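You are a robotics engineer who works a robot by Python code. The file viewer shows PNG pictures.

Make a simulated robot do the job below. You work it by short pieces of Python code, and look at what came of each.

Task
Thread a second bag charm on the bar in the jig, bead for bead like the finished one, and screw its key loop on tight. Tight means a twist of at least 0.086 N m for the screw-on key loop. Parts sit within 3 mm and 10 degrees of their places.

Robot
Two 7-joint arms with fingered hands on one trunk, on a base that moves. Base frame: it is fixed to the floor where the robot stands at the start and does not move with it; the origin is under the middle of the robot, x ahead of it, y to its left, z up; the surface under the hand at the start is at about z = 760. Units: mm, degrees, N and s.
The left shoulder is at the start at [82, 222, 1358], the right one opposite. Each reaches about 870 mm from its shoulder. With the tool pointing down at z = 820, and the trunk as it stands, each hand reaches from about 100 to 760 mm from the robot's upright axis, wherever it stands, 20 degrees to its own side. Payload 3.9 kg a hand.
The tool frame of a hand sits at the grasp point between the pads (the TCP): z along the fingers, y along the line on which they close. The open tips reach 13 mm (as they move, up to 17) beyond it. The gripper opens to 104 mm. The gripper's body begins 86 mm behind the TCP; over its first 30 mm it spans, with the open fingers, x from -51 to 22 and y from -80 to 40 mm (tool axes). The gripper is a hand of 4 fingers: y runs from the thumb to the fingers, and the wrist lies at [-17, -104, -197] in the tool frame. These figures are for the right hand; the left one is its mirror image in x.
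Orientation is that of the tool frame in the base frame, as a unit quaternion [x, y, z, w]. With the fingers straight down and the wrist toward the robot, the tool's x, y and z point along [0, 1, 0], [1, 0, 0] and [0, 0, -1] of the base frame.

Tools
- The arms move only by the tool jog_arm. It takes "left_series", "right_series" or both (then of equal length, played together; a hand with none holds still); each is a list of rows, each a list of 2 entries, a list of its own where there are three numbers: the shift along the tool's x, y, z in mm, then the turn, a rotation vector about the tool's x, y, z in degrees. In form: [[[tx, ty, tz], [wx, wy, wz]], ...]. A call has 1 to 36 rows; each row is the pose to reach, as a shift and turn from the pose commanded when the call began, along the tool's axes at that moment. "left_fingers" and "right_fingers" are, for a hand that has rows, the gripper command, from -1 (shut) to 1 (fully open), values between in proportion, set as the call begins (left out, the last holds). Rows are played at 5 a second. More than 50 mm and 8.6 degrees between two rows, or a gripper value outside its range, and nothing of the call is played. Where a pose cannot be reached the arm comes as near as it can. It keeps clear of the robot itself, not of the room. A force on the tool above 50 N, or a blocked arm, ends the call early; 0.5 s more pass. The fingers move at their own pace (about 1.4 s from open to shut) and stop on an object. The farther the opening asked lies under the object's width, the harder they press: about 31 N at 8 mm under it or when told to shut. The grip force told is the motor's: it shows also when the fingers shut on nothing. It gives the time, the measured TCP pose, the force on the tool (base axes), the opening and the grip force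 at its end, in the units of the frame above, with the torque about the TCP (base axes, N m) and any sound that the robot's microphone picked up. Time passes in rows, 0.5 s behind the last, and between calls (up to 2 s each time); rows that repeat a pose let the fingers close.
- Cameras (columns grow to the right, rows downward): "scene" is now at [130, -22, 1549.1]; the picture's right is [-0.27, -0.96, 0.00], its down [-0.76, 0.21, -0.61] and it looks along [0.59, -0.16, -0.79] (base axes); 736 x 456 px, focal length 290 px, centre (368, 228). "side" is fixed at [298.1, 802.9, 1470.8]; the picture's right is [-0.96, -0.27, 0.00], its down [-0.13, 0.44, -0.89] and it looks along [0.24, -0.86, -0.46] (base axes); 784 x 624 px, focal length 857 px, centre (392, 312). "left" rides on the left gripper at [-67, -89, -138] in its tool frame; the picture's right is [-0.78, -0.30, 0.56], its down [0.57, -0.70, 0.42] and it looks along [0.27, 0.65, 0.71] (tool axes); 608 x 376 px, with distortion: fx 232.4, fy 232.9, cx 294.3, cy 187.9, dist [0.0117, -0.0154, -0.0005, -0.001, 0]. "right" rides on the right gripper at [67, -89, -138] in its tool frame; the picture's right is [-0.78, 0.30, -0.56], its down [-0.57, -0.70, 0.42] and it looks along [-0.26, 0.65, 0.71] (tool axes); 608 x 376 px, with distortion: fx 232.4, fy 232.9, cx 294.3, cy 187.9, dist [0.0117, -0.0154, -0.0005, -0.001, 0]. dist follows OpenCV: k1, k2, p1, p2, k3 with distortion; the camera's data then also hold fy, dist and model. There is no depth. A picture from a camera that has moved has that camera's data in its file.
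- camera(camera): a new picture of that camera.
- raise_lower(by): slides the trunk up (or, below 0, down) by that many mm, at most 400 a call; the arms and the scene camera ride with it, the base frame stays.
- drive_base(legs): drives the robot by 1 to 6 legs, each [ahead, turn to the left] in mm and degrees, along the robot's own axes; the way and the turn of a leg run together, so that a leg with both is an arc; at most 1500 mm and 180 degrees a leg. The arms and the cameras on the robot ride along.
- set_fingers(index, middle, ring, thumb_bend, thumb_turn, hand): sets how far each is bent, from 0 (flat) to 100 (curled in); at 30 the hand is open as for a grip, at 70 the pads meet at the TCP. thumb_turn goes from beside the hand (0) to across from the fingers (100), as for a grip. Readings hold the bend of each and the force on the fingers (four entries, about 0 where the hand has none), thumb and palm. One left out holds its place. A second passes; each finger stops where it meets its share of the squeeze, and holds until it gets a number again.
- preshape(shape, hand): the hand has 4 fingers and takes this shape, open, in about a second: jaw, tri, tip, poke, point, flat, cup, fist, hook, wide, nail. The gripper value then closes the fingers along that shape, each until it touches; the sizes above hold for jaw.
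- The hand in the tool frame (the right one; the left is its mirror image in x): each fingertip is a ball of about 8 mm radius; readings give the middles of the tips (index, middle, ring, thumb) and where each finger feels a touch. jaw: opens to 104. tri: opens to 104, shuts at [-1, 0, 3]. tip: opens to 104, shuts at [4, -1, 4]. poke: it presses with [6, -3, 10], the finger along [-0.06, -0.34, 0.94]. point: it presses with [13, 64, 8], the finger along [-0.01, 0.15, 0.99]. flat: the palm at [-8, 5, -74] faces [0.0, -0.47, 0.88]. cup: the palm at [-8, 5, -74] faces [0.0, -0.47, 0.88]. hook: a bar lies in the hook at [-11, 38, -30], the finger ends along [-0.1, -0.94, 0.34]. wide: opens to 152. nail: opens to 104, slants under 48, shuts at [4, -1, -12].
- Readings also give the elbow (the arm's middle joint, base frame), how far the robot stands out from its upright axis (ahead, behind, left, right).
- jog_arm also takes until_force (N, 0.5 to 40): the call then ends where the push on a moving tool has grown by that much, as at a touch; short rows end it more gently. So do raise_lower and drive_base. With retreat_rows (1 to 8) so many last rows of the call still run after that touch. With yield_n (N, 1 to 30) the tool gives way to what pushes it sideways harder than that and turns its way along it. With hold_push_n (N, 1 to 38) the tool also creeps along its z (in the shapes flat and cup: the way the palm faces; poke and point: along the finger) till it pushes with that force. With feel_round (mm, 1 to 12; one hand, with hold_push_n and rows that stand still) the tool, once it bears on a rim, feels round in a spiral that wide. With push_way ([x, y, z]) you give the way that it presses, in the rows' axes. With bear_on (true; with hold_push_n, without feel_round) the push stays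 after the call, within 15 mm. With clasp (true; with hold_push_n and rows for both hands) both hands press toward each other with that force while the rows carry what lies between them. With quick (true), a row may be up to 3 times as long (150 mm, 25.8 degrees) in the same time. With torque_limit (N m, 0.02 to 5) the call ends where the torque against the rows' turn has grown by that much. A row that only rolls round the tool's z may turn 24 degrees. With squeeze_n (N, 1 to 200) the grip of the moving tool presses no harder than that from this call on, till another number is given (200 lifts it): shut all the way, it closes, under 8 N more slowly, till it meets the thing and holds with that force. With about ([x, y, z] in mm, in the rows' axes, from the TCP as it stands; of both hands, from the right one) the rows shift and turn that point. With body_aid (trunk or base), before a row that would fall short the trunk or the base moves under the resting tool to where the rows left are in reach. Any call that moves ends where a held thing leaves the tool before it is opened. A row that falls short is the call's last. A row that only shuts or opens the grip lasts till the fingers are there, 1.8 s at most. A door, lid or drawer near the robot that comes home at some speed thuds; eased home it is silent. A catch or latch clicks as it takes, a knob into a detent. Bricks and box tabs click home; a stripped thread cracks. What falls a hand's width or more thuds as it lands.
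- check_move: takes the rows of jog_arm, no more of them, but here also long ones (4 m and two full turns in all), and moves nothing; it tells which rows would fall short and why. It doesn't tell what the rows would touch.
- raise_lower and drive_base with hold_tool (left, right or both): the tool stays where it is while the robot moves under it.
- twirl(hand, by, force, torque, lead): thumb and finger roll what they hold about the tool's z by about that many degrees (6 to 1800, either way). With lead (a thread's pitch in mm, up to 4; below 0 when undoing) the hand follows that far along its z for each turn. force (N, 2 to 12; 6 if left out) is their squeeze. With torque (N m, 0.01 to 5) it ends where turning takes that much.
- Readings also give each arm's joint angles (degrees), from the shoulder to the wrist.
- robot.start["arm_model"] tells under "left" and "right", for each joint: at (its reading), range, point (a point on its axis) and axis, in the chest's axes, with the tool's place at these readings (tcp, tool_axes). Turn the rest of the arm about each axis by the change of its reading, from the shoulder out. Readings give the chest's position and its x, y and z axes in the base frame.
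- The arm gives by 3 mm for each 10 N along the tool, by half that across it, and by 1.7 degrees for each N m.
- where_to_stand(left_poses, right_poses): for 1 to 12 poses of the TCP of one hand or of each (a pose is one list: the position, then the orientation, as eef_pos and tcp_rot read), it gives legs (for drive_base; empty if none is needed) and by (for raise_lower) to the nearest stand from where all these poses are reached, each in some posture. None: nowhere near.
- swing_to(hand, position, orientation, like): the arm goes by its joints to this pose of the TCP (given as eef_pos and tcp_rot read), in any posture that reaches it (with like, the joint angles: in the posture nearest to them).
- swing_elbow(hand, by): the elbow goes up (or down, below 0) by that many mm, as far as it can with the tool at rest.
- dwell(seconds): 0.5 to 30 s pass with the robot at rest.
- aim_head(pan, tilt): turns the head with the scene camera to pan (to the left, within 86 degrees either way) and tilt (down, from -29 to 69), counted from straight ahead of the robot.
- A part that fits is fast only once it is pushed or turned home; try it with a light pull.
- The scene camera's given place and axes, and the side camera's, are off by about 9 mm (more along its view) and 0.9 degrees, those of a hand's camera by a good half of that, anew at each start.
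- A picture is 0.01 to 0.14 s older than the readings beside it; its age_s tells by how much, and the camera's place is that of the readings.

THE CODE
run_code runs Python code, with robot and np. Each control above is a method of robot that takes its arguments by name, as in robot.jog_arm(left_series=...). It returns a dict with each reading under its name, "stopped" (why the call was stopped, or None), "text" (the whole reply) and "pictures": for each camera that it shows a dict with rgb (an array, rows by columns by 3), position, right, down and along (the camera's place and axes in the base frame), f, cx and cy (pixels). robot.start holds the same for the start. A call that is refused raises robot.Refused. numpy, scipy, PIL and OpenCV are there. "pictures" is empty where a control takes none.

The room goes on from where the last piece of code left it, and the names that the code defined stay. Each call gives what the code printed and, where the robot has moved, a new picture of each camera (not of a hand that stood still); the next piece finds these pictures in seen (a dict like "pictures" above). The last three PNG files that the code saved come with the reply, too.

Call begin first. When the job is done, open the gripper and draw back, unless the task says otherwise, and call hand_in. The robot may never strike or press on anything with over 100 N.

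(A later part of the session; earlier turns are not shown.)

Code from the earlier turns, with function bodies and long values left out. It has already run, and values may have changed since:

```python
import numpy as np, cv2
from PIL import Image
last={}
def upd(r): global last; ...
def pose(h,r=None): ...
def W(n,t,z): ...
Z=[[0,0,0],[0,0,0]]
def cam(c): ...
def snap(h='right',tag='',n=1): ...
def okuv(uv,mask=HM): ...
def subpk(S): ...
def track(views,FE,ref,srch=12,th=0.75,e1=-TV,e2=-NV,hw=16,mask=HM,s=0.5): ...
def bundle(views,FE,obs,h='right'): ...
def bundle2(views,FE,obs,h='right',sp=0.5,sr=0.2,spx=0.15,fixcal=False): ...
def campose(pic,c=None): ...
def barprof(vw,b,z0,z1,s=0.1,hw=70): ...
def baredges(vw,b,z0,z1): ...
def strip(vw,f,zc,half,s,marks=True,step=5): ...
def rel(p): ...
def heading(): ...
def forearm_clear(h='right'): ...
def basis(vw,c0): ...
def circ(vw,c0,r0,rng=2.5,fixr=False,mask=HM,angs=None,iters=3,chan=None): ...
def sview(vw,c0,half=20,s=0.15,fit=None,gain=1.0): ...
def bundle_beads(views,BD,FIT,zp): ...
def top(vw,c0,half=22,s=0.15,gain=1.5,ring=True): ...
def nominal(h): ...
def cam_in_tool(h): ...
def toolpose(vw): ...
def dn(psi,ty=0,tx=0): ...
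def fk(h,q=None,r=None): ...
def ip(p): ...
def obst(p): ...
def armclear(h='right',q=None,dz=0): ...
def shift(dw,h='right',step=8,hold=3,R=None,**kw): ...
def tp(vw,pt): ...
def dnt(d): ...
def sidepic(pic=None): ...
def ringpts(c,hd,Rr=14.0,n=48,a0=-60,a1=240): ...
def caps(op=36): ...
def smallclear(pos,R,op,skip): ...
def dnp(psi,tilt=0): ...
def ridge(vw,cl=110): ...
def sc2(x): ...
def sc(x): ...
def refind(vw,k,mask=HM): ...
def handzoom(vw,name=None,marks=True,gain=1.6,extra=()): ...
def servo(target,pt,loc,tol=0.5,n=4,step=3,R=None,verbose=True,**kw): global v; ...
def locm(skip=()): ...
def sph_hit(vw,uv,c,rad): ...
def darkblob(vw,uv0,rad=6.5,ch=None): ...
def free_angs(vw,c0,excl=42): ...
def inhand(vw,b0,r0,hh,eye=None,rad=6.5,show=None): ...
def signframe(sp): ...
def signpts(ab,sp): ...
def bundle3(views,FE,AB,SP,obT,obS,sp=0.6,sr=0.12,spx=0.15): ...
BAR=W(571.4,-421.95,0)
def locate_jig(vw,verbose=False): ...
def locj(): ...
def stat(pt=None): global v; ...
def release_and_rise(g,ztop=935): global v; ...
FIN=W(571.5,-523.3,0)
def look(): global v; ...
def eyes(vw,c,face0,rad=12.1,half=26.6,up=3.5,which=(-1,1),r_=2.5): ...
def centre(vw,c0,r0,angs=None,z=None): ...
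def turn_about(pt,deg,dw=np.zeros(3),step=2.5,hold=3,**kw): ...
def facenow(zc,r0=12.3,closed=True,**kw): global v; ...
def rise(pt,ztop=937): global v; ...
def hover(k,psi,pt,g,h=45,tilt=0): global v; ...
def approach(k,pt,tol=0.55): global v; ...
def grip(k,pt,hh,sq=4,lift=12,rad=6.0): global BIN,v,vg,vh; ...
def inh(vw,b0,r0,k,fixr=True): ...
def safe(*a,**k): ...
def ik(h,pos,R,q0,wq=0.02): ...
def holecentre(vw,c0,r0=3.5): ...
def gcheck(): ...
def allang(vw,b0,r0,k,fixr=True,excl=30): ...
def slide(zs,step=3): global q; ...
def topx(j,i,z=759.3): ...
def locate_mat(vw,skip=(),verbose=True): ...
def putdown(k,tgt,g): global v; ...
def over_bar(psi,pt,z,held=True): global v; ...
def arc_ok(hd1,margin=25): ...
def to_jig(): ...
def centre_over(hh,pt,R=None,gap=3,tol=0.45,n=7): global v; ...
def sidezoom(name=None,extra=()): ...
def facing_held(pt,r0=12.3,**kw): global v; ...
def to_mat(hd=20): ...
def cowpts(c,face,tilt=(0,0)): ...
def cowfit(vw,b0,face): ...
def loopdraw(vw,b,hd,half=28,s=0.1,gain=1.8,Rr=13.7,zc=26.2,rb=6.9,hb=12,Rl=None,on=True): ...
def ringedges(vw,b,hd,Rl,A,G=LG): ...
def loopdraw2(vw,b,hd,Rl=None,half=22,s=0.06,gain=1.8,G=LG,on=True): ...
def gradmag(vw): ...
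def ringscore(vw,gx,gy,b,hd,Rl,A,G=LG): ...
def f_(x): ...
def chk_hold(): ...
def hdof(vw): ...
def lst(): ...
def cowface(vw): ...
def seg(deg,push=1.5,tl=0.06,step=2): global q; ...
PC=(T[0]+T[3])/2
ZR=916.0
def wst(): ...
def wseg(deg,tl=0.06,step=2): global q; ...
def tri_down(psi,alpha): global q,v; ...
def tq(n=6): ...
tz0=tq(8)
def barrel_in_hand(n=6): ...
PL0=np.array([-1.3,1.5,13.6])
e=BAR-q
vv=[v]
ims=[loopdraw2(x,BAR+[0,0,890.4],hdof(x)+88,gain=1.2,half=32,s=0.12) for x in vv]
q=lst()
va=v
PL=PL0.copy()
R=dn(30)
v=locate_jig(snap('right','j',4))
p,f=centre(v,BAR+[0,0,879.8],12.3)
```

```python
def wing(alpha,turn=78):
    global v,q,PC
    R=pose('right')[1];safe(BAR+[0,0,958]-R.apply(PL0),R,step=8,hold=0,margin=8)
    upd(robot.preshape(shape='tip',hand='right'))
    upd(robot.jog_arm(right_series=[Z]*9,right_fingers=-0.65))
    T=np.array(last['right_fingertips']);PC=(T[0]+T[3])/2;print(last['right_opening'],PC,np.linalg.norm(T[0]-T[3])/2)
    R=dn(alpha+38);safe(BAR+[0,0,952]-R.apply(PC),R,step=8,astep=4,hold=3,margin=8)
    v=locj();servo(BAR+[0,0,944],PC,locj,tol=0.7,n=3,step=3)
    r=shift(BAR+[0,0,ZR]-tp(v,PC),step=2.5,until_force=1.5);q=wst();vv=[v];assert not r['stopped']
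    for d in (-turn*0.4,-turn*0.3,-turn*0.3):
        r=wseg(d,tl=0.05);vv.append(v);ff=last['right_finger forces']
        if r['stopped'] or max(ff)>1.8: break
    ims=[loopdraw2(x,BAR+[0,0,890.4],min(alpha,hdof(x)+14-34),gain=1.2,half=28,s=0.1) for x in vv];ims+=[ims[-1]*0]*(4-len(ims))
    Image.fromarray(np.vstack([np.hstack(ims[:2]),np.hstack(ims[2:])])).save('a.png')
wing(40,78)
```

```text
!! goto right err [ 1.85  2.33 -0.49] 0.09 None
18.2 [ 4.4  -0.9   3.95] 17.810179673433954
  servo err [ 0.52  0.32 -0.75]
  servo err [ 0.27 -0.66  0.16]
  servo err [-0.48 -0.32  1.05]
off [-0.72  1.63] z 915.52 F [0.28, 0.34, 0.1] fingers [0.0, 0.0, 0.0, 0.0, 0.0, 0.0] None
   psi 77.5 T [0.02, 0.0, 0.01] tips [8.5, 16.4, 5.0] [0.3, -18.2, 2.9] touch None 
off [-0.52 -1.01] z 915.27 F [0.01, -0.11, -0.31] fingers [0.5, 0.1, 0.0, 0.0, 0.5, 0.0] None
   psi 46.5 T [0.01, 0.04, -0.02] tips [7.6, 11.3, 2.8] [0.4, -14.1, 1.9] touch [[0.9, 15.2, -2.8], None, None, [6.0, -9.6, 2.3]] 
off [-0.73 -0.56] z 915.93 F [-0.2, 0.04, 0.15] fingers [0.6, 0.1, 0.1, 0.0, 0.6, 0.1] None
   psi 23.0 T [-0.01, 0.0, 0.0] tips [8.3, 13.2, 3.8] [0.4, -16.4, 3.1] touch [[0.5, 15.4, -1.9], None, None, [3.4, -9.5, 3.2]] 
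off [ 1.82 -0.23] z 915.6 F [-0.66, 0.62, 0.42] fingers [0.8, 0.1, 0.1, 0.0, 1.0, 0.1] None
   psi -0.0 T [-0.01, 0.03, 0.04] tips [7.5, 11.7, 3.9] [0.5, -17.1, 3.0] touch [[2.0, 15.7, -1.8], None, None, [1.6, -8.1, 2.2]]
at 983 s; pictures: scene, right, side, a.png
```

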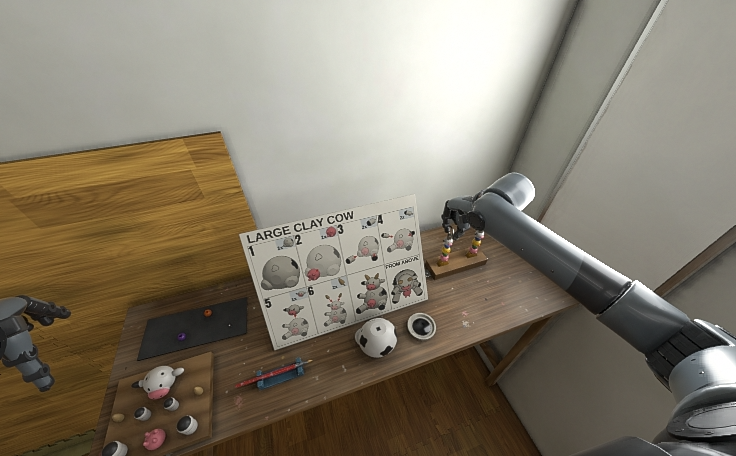

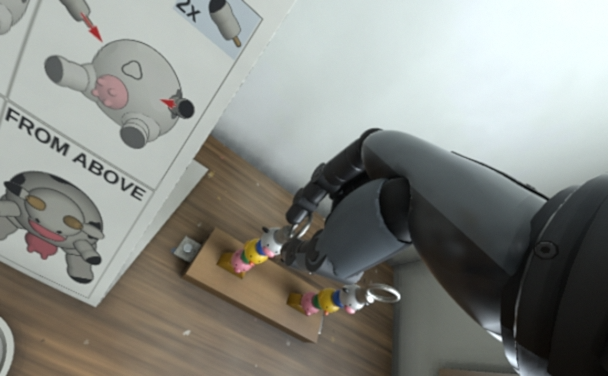

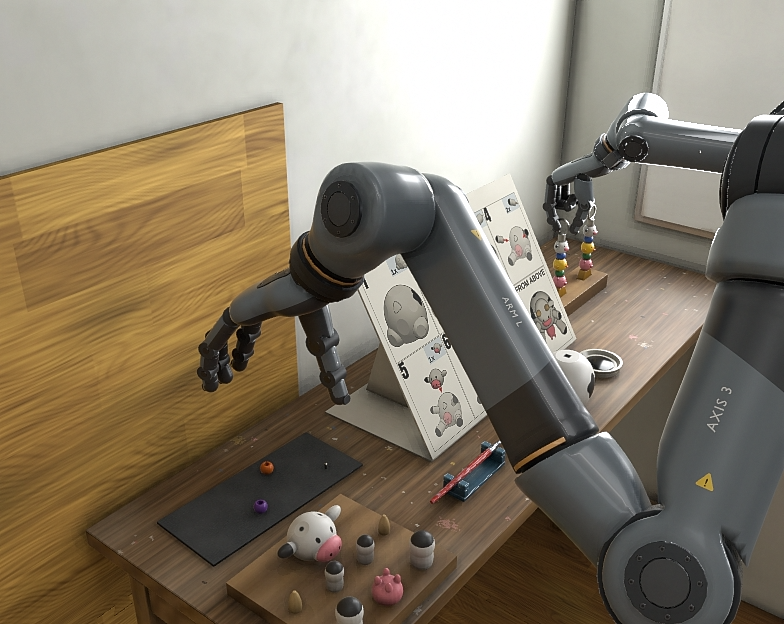

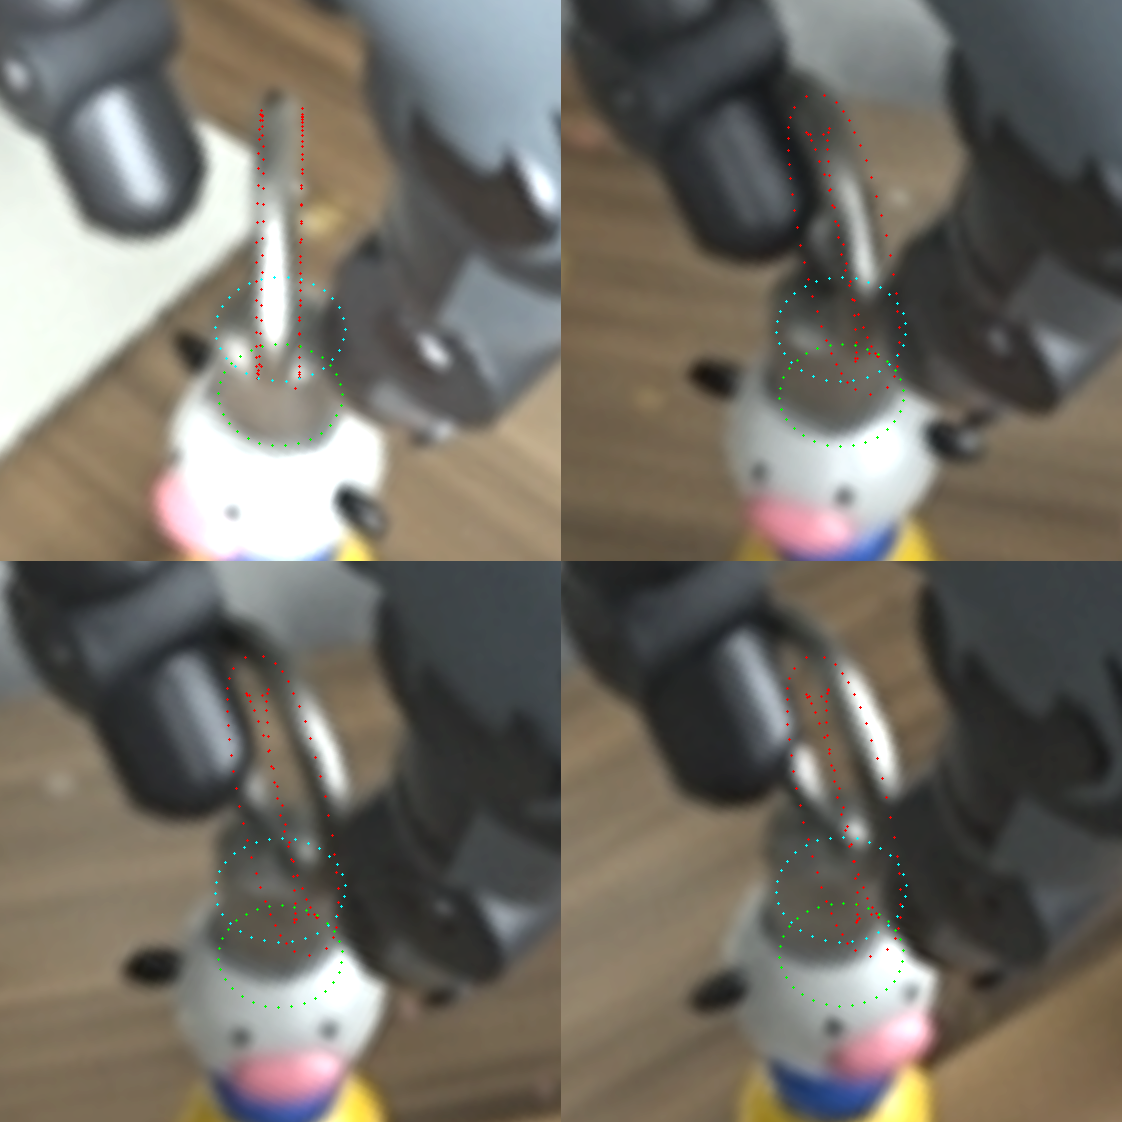

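```python
r=turn_about(PC,17,step=1.5,hold=2,dw=(BAR+[0,0,ZR]-q)*0.8);q=wst();v1=v
r=turn_about(PC,17,step=1.5,hold=2);q=wst();v2=v
ims=[loopdraw2(x,BAR+[0,0,890.4],-10,gain=1.2,half=28,s=0.09) for x in (v1,v2)]
Image.fromarray(np.hstack(ims)).save('a.png');sidezoom('b.png')
```

```text
STOP stopped in row 6 (right hand): the held thing left the tool; the commanded pose is now the measured one
off [ 0.86 -0.94] z 914.98 F None fingers [0.1, 0.1, 0.1, 0.1, 0.0, 0.1] STOPPED
   psi 5.1 T [-0.03, -0.01, 0.02] tips [8.0, 16.4, 2.9] [0.2, -19.4, 3.2] touch None stopped in row 6 (right hand): the held thing left the tool; the commanded pose is now the measured one
off [ 1.   -0.55] z 913.73 F [-0.25, 0.28, 0.39] fingers [0.0, 0.0, 0.0, 0.0, 0.0, 0.0] None
   psi 21.9 T [-0.03, 0.0, 0.02] tips [8.0, 16.4, 2.9] [-0.6, -18.4, 3.5] touch None
at 987 s; pictures: scene, right, side, a.png, b.png
```

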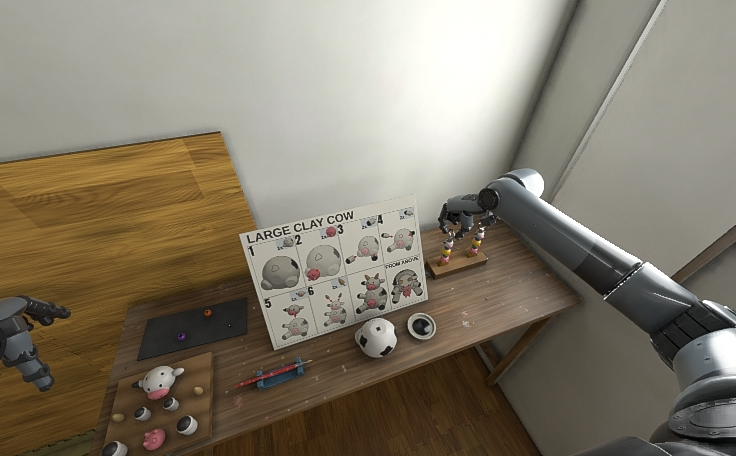

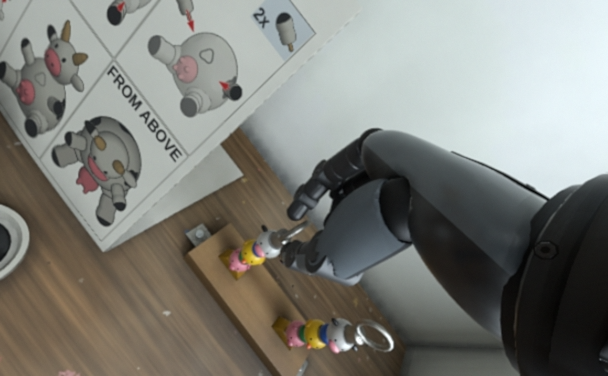

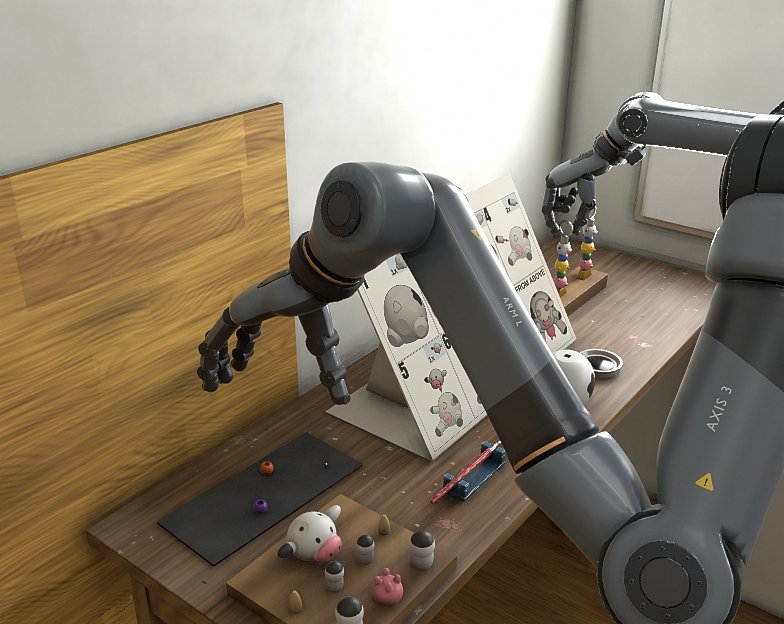

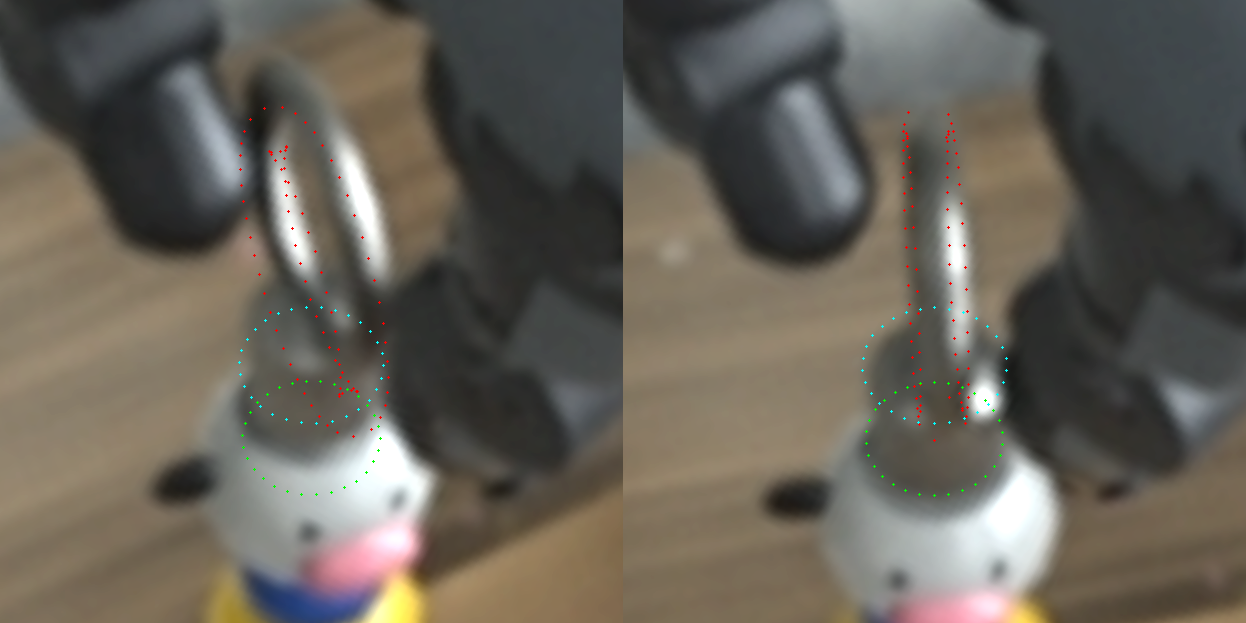

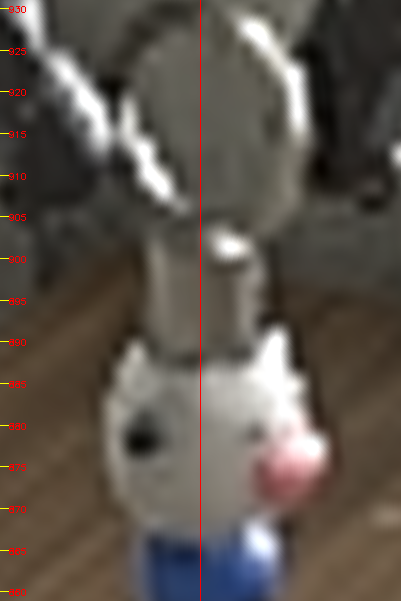

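```python
PL=np.array([-1.8,1.2,13.6])
rise(PC,958)
upd(robot.preshape(shape='tri',hand='right'))
upd(robot.jog_arm(right_series=[Z]*7,right_fingers=-0.4));print(last['right_opening'],last['right_fingertips'])
tri_down(84,171);print(armclear(),last['right_joint angles'])
```

```text
risen [ -0.81   0.56 959.27]
33.3 [[9.1, 22.6, 3.6], [-11.0, 22.9, 4.1], [-29.8, -7.1, -54.6], [0.0, -24.6, 2.8]]
  servo err [-0.32  0.19 -0.46]
  err [-0.23  0.27  0.62] [0.0, 0.0, 0.0, 0.0, 0.0, 0.0]
  err [-0.19  0.05 -0.66] [0.0, 0.0, 0.0, 0.1, 0.1, 0.0]
  err [0.05 0.06 0.26] [0.1, 0.0, 0.0, 0.0, 0.0, 0.0]
{'rwall': 99, 'fin': 103, 'back': 124, 'sign': 153} [43.3, 46.9, -23.9, 53.1, 92.0, -90.5, -89.9]
at 1006 s; pictures: scene, right, side, a.png
```

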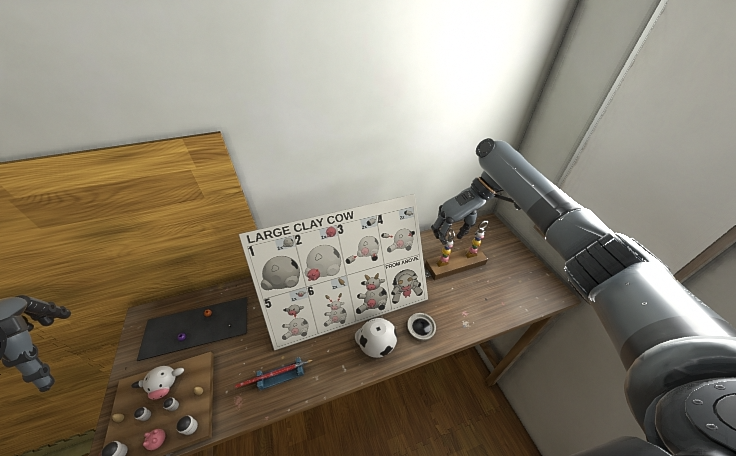

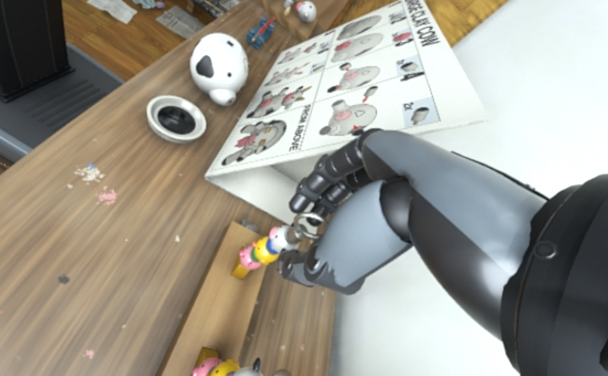

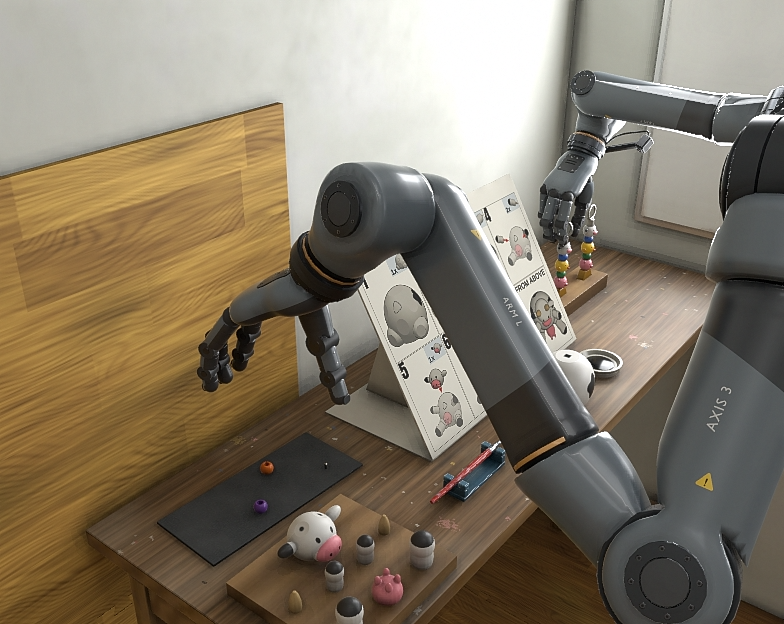

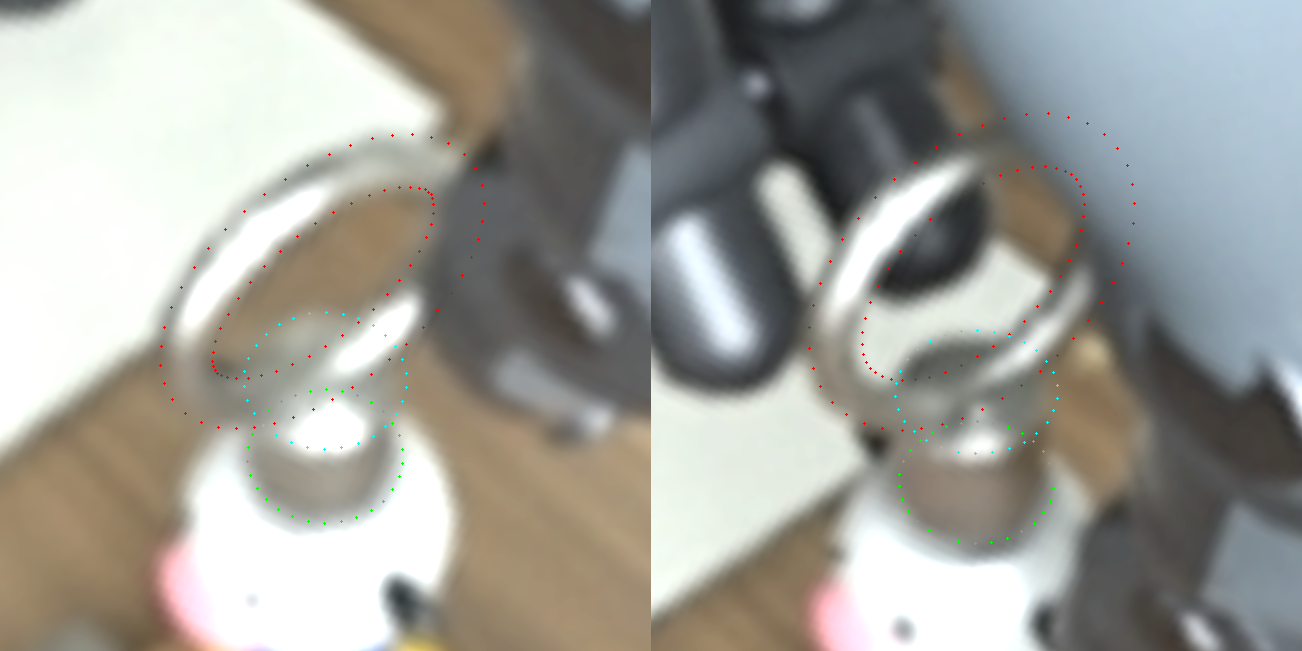

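```python
ZG=889.8
for i in range(5):
    e=BAR+[0,0,ZG]-tp(v,PL)
    if np.linalg.norm(e[:2])<0.7 and abs(e[2])<0.35: break
    r=shift(e*0.8,step=1,until_force=1.5);v=locj();print('  err',dnt(tp(v,PL)-BAR))
tz0=tq(8)
r=upd(robot.jog_arm(right_series=[Z]*10,right_fingers=-1,squeeze_n=7));q=lst();print(last['right_fingertips'])
PL=np.r_[barrel_in_hand(),13.6];q=tp(v,PL);print(dnt(q-BAR));ZH=q[2]
def seg(deg,tl=0.06,step=2):
    global q
    e=BAR+[0,0,ZH-0.2]-q
    r=turn_about(PL,deg,dw=e*0.6,step=step,hold=2,torque_limit=tl)
    q=lst();print('   psi',round(hdof(v),1),'cow',cowface(v),r['text'][r['text'].find('head pan'):][30:]);return r
vv=[v]
for i in range(3):
    r=seg(-20);vv.append(v);tz=tq(4)
    if r['stopped'] or tz-tz0>0.05: break
ims=[loopdraw2(x,BAR+[0,0,889.8],hdof(x)+86,gain=1.2,half=32,s=0.1) for x in vv];ims+=[ims[-1]*0]*(4-len(ims))
Image.fromarray(np.vstack([np.hstack(ims[:2]),np.hstack(ims[2:])])).save('a.png')
```

```text
err [  0.58  -0.44 890.67]
  err [ -0.23  -0.32 890.34]
  err [  0.48   0.76 889.29]
  err [  0.63   0.64 890.17]
  err [ -0.82  -0.94 889.76]
   Tz 0.0038 +- 0.0068 Txy [-0.01  0.01] F [-0.05 -0.04 -0.06]
off [-0.83 -0.88] z 889.78 F [0.17, -0.02, 0.06] fingers [3.0, 2.9, 0.0, 0.0, 4.3, 0.0] None
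   T [0.03, -0.02, -0.01] touch [[3.7, 5.0, 3.5], [-6.0, 4.3, 2.9], None, [0.9, -5.4, 1.9]] []
[[7.6, 10.4, 4.7], [-10.8, 5.6, 3.3], [-30.3, -5.3, -61.4], [0.2, -13.1, 2.2]]
   barrel [-0.56  0.34] r 6.61 6
[ -2.15  -1.6  889.78]
off [-0.24 -1.73] z 889.06 F [0.28, 0.33, 0.32] fingers [3.3, 2.4, 0.1, 0.0, 4.0, 0.1] None
   T [-0.01, 0.0, 0.02] touch [[3.7, 5.3, 3.3], [-6.1, 3.1, 3.6], None, [-0.4, -6.1, 2.5]] []
   psi 64.2 cow ([(174.0, 2.5), (176.4, 1.8)], 208) 
   Tz 0.0124 +- 0.0048 Txy [-0.01 -0.  ] F [0.26 0.1  0.22]
off [0.14 0.17] z 889.88 F [0.01, -0.19, 0.22] fingers [3.5, 3.2, 0.0, 0.1, 4.2, 0.1] None
   T [-0.02, 0.0, 0.06] touch [[3.7, 4.9, 2.4], [-5.7, 3.4, 4.9], None, [0.6, -6.2, 0.6]] []
   psi 43.9 cow ([(170.8, 3.9), (172.0, 3.8)], 186) 
   Tz 0.0227 +- 0.0085 Txy [-0.01 -0.02] F [-0.01 -0.28 -0.06]
off [ 0.09 -1.25] z 888.88 F [0.28, -0.09, -0.08] fingers [3.4, 3.6, 0.1, 0.0, 4.2, 0.0] None
   T [-0.01, -0.01, 0.02] touch [[4.1, 5.2, 1.6], [-6.4, 3.3, 5.8], None, [0.2, -6.2, 1.6]] []
   psi 24.0 cow ([(177.5, 4.4), (172.3, 5.9)], 167) 
   Tz 0.0225 +- 0.0085 Txy [ 0.   -0.01] F [0.07 0.   0.13]
at 1035 s; pictures: scene, right, side, a.png
```

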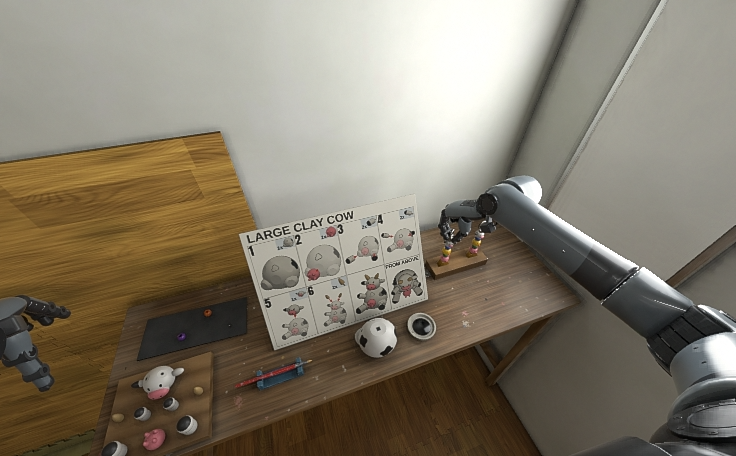

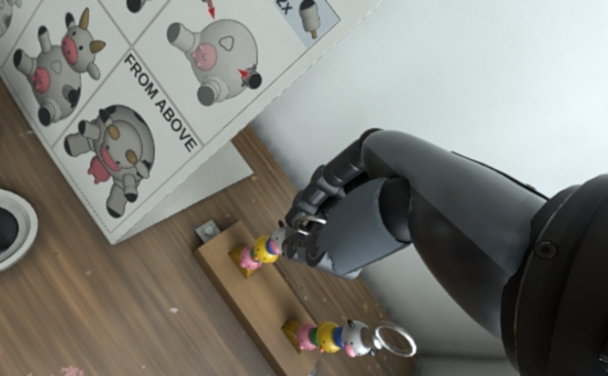

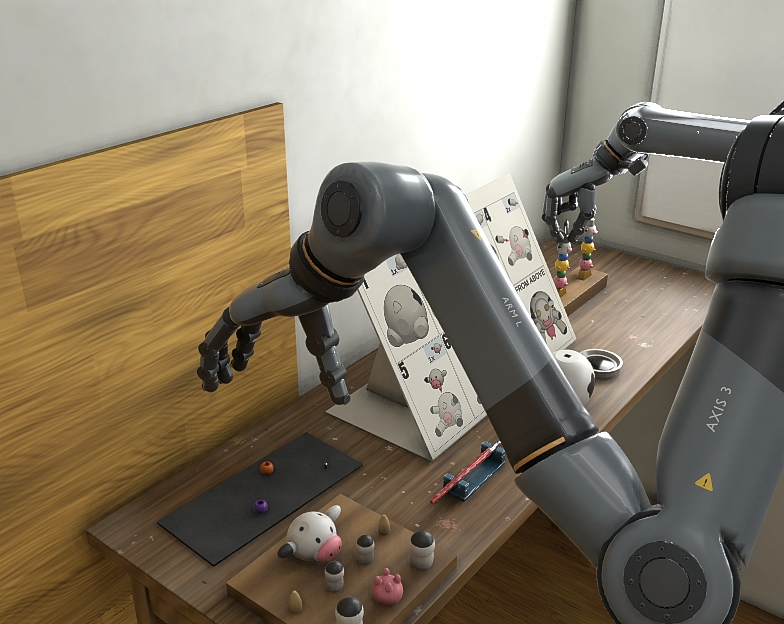

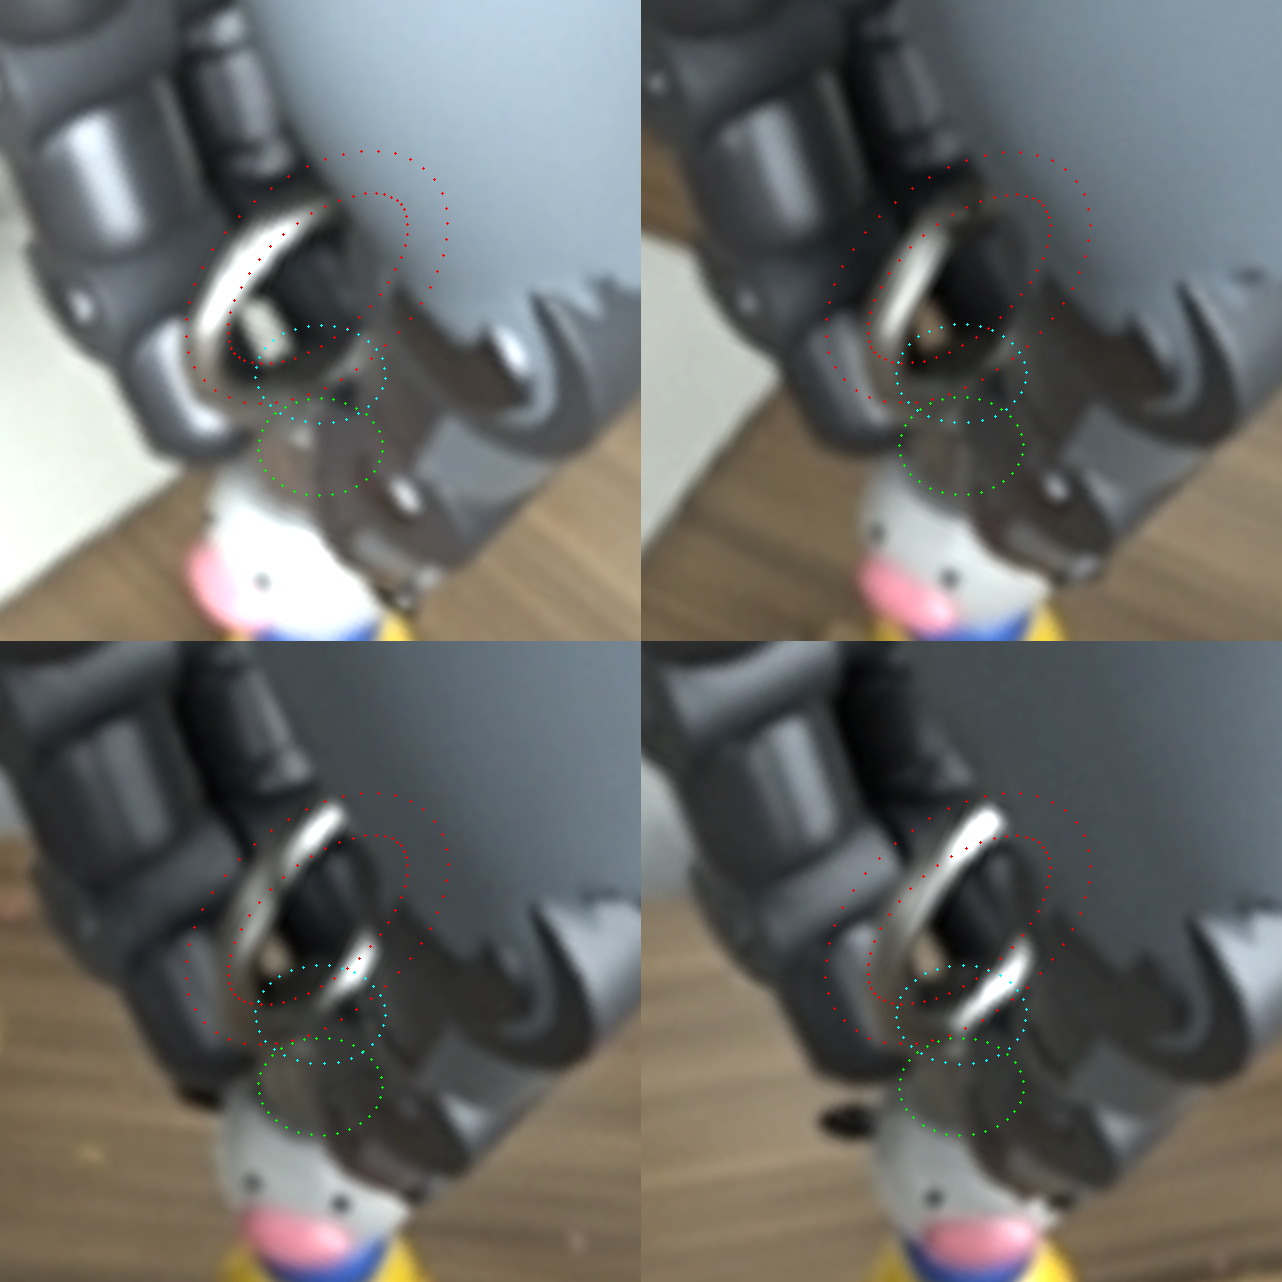

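```python
vv=[]
for i in range(4):
    r=seg(-18);vv.append(v);tz=tq(4)
    if r['stopped'] or tz-tz0>0.05: break
ims=[loopdraw2(x,BAR+[0,0,889.8],hdof(x)+100,gain=1.2,half=32,s=0.1) for x in vv];ims+=[ims[-1]*0]*(4-len(ims))
Image.fromarray(np.vstack([np.hstack(ims[:2]),np.hstack(ims[2:])])).save('a.png')
```

```text
off [ 0.27 -0.28] z 889.49 F [-0.21, -0.37, 0.12] fingers [3.0, 2.9, 0.1, 0.1, 4.1, 0.1] None
   T [0.0, 0.0, -0.01] touch [[4.1, 5.1, 3.2], [-5.8, 2.5, 2.5], None, [0.0, -5.6, 1.7]] []
   psi 6.1 cow ([(168.8, 3.7), (195.9, 6.3)], 149) 
   Tz 0.0024 +- 0.0025 Txy [0.01 0.  ] F [ 0.04  0.1  -0.09]
off [ 0.32 -0.17] z 888.81 F [0.28, -0.33, 0.01] fingers [3.4, 3.2, 0.0, 0.0, 3.9, 0.1] None
   T [-0.03, 0.0, 0.02] touch [[4.2, 3.8, 1.9], [-5.8, 3.5, 6.1], None, [0.0, -6.0, 1.4]] []
   psi -11.7 cow ([(174.7, 6.8), (178.8, 6.7)], 131) 
   Tz 0.0199 +- 0.0091 Txy [0.   0.01] F [ 0.11 -0.2  -0.09]
off [-0.78 -0.91] z 890.38 F [0.05, -0.25, 0.04] fingers [3.1, 3.4, 0.0, 0.1, 3.9, 0.0] None
   T [0.0, 0.02, 0.03] touch [[4.0, 5.5, 1.5], [-6.6, 3.3, 6.0], None, [-0.5, -6.1, 1.9]] []
   psi -29.9 cow ([(172.4, 5.8), (177.9, 4.6)], 113) 
   Tz 0.03 +- 0.0041 Txy [-0.02 -0.01] F [-0.03 -0.1  -0.2 ]
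off [-0.82 -0.23] z 890.54 F [-0.9, -0.21, 0.01] fingers [3.0, 3.5, 0.0, 0.0, 3.9, 0.0] None
   T [0.02, 0.01, 0.01] touch [[4.4, 5.4, 2.3], [-7.9, 2.1, 5.6], None, [-0.2, -5.7, 2.2]] []
   psi -47.8 cow ([(196.9, 5.6), (154.9, 6.6)], 96) 
   Tz 0.0327 +- 0.0075 Txy [-0.    0.01] F [-0.34  0.1  -0.02]
at 1053 s; pictures: scene, right, side, a.png
```

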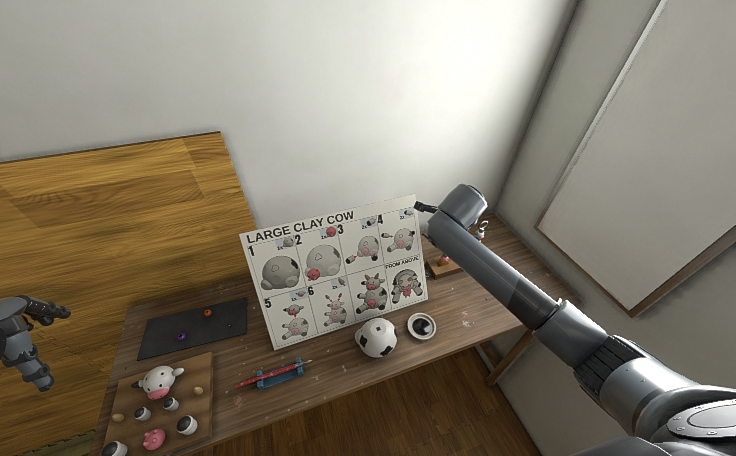

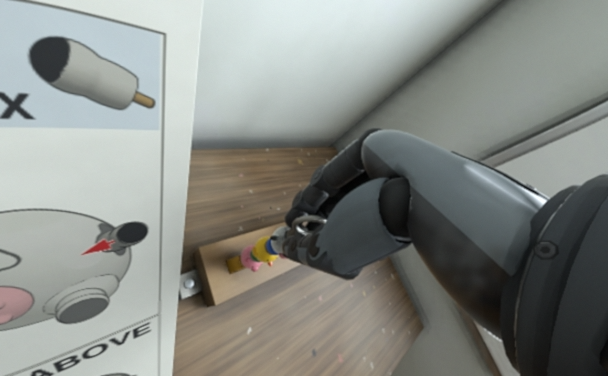

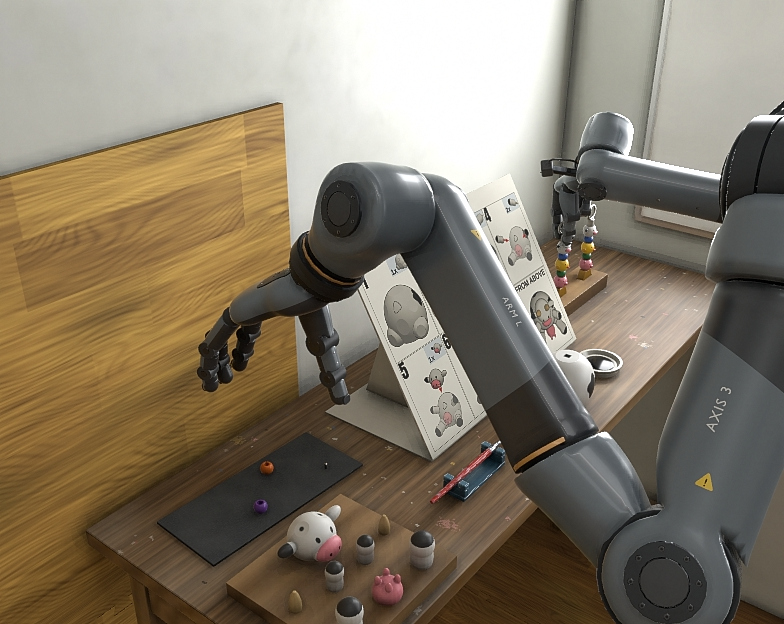

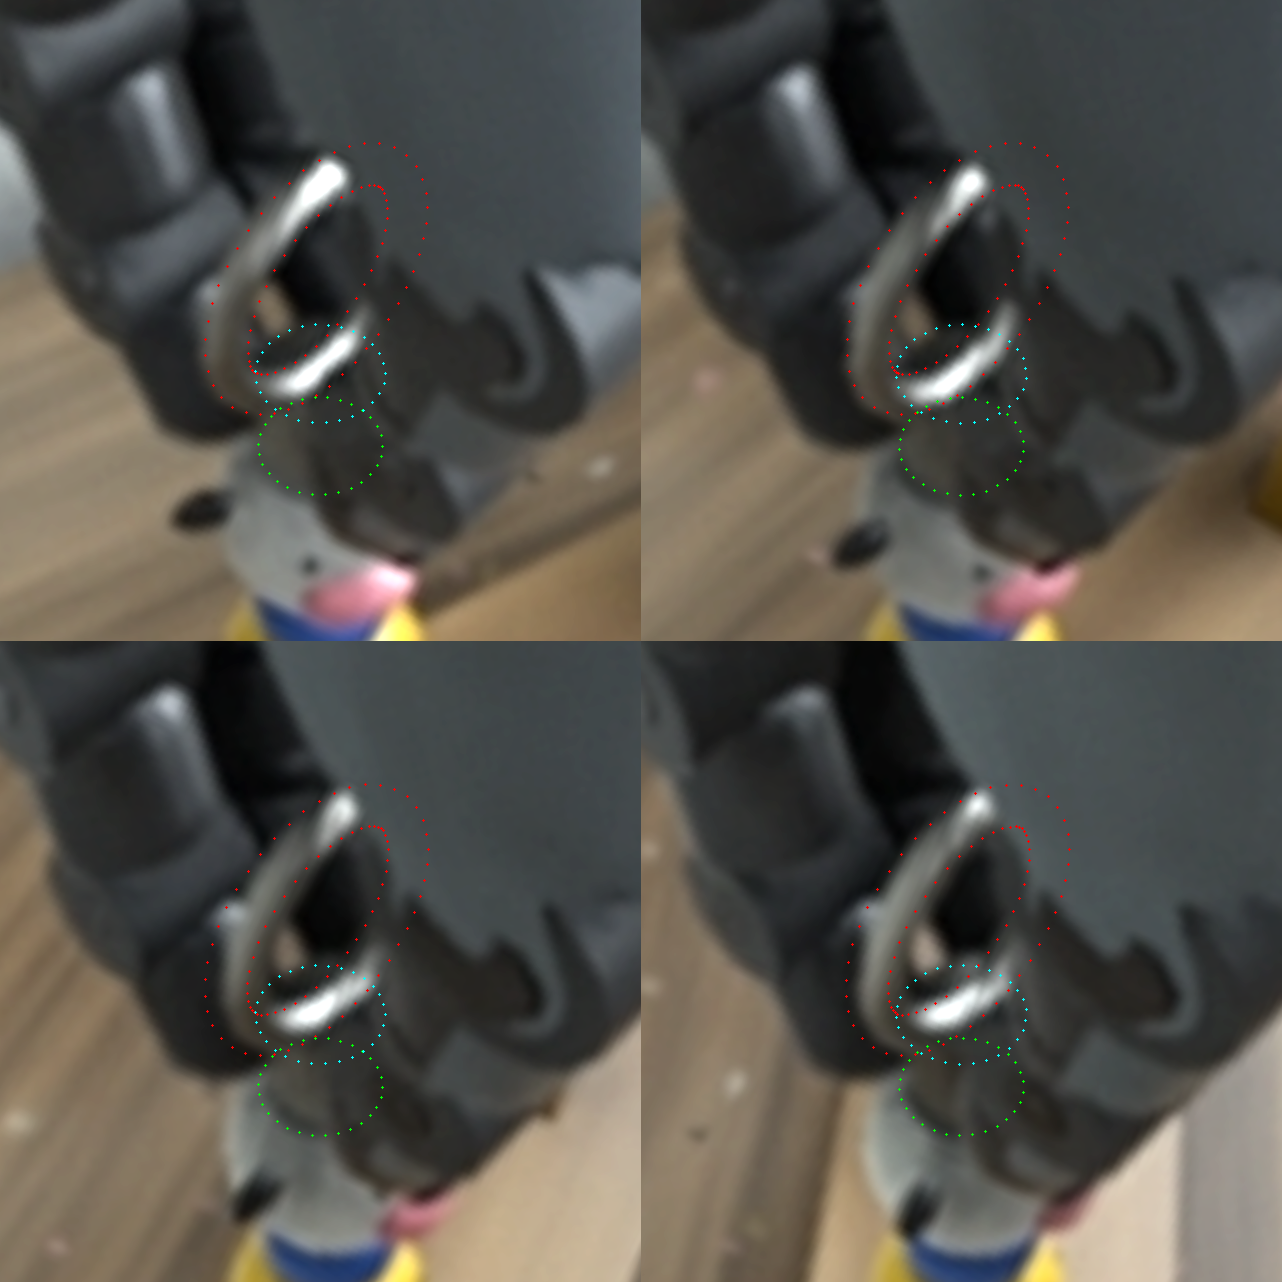

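```python
upd(robot.jog_arm(right_series=[Z]*6,right_fingers=-0.38));print(last['right_opening'],last['right_finger forces'],last['right_bend'])
v=locj();va=v
PL=PL0.copy()
rise(PL,950)
safe(W(500,-440,965),dn(-30),step=10,astep=4,margin=8)
safe(W(460,-480,930),dn(-30),step=12,astep=4)
safe(W(458,-540,862),dn(-22),step=12,astep=4,hold=4)
v=locate_jig(snap('right','look',6),True);vl1=v;print(dnt(campose(v)[0]-BAR))
Image.fromarray(np.hstack([loopdraw2(v,BAR+[0,0,890.0],55,gain=1.0,half=30,s=0.08),loopdraw2(v,FIN+[0,0,890.0],90,gain=1.0,half=30,s=0.08)])).save('a.png')
Image.fromarray(np.hstack([strip(v,BAR,865,(200,450),0.16),strip(v,FIN,865,(200,450),0.16)])).save('b.png')
```

```text
30.0 [0.0, 0.0, 0.0, 0.1, 0.0, 0.0] [58.0, 57.0, 95.0, 59.0, 100.0]
risen [  1.     1.29 948.89]
!! goto right err [-3.37  0.76  1.1 ] 0.35 None
jig 17 0 [-0.16  0.71 -0.38  0.14  0.   -0.01] med 0.041793263315312856
[-175.29  -16.46 1000.06]
at 1065 s; pictures: scene, right, side, a.png, b.png
```

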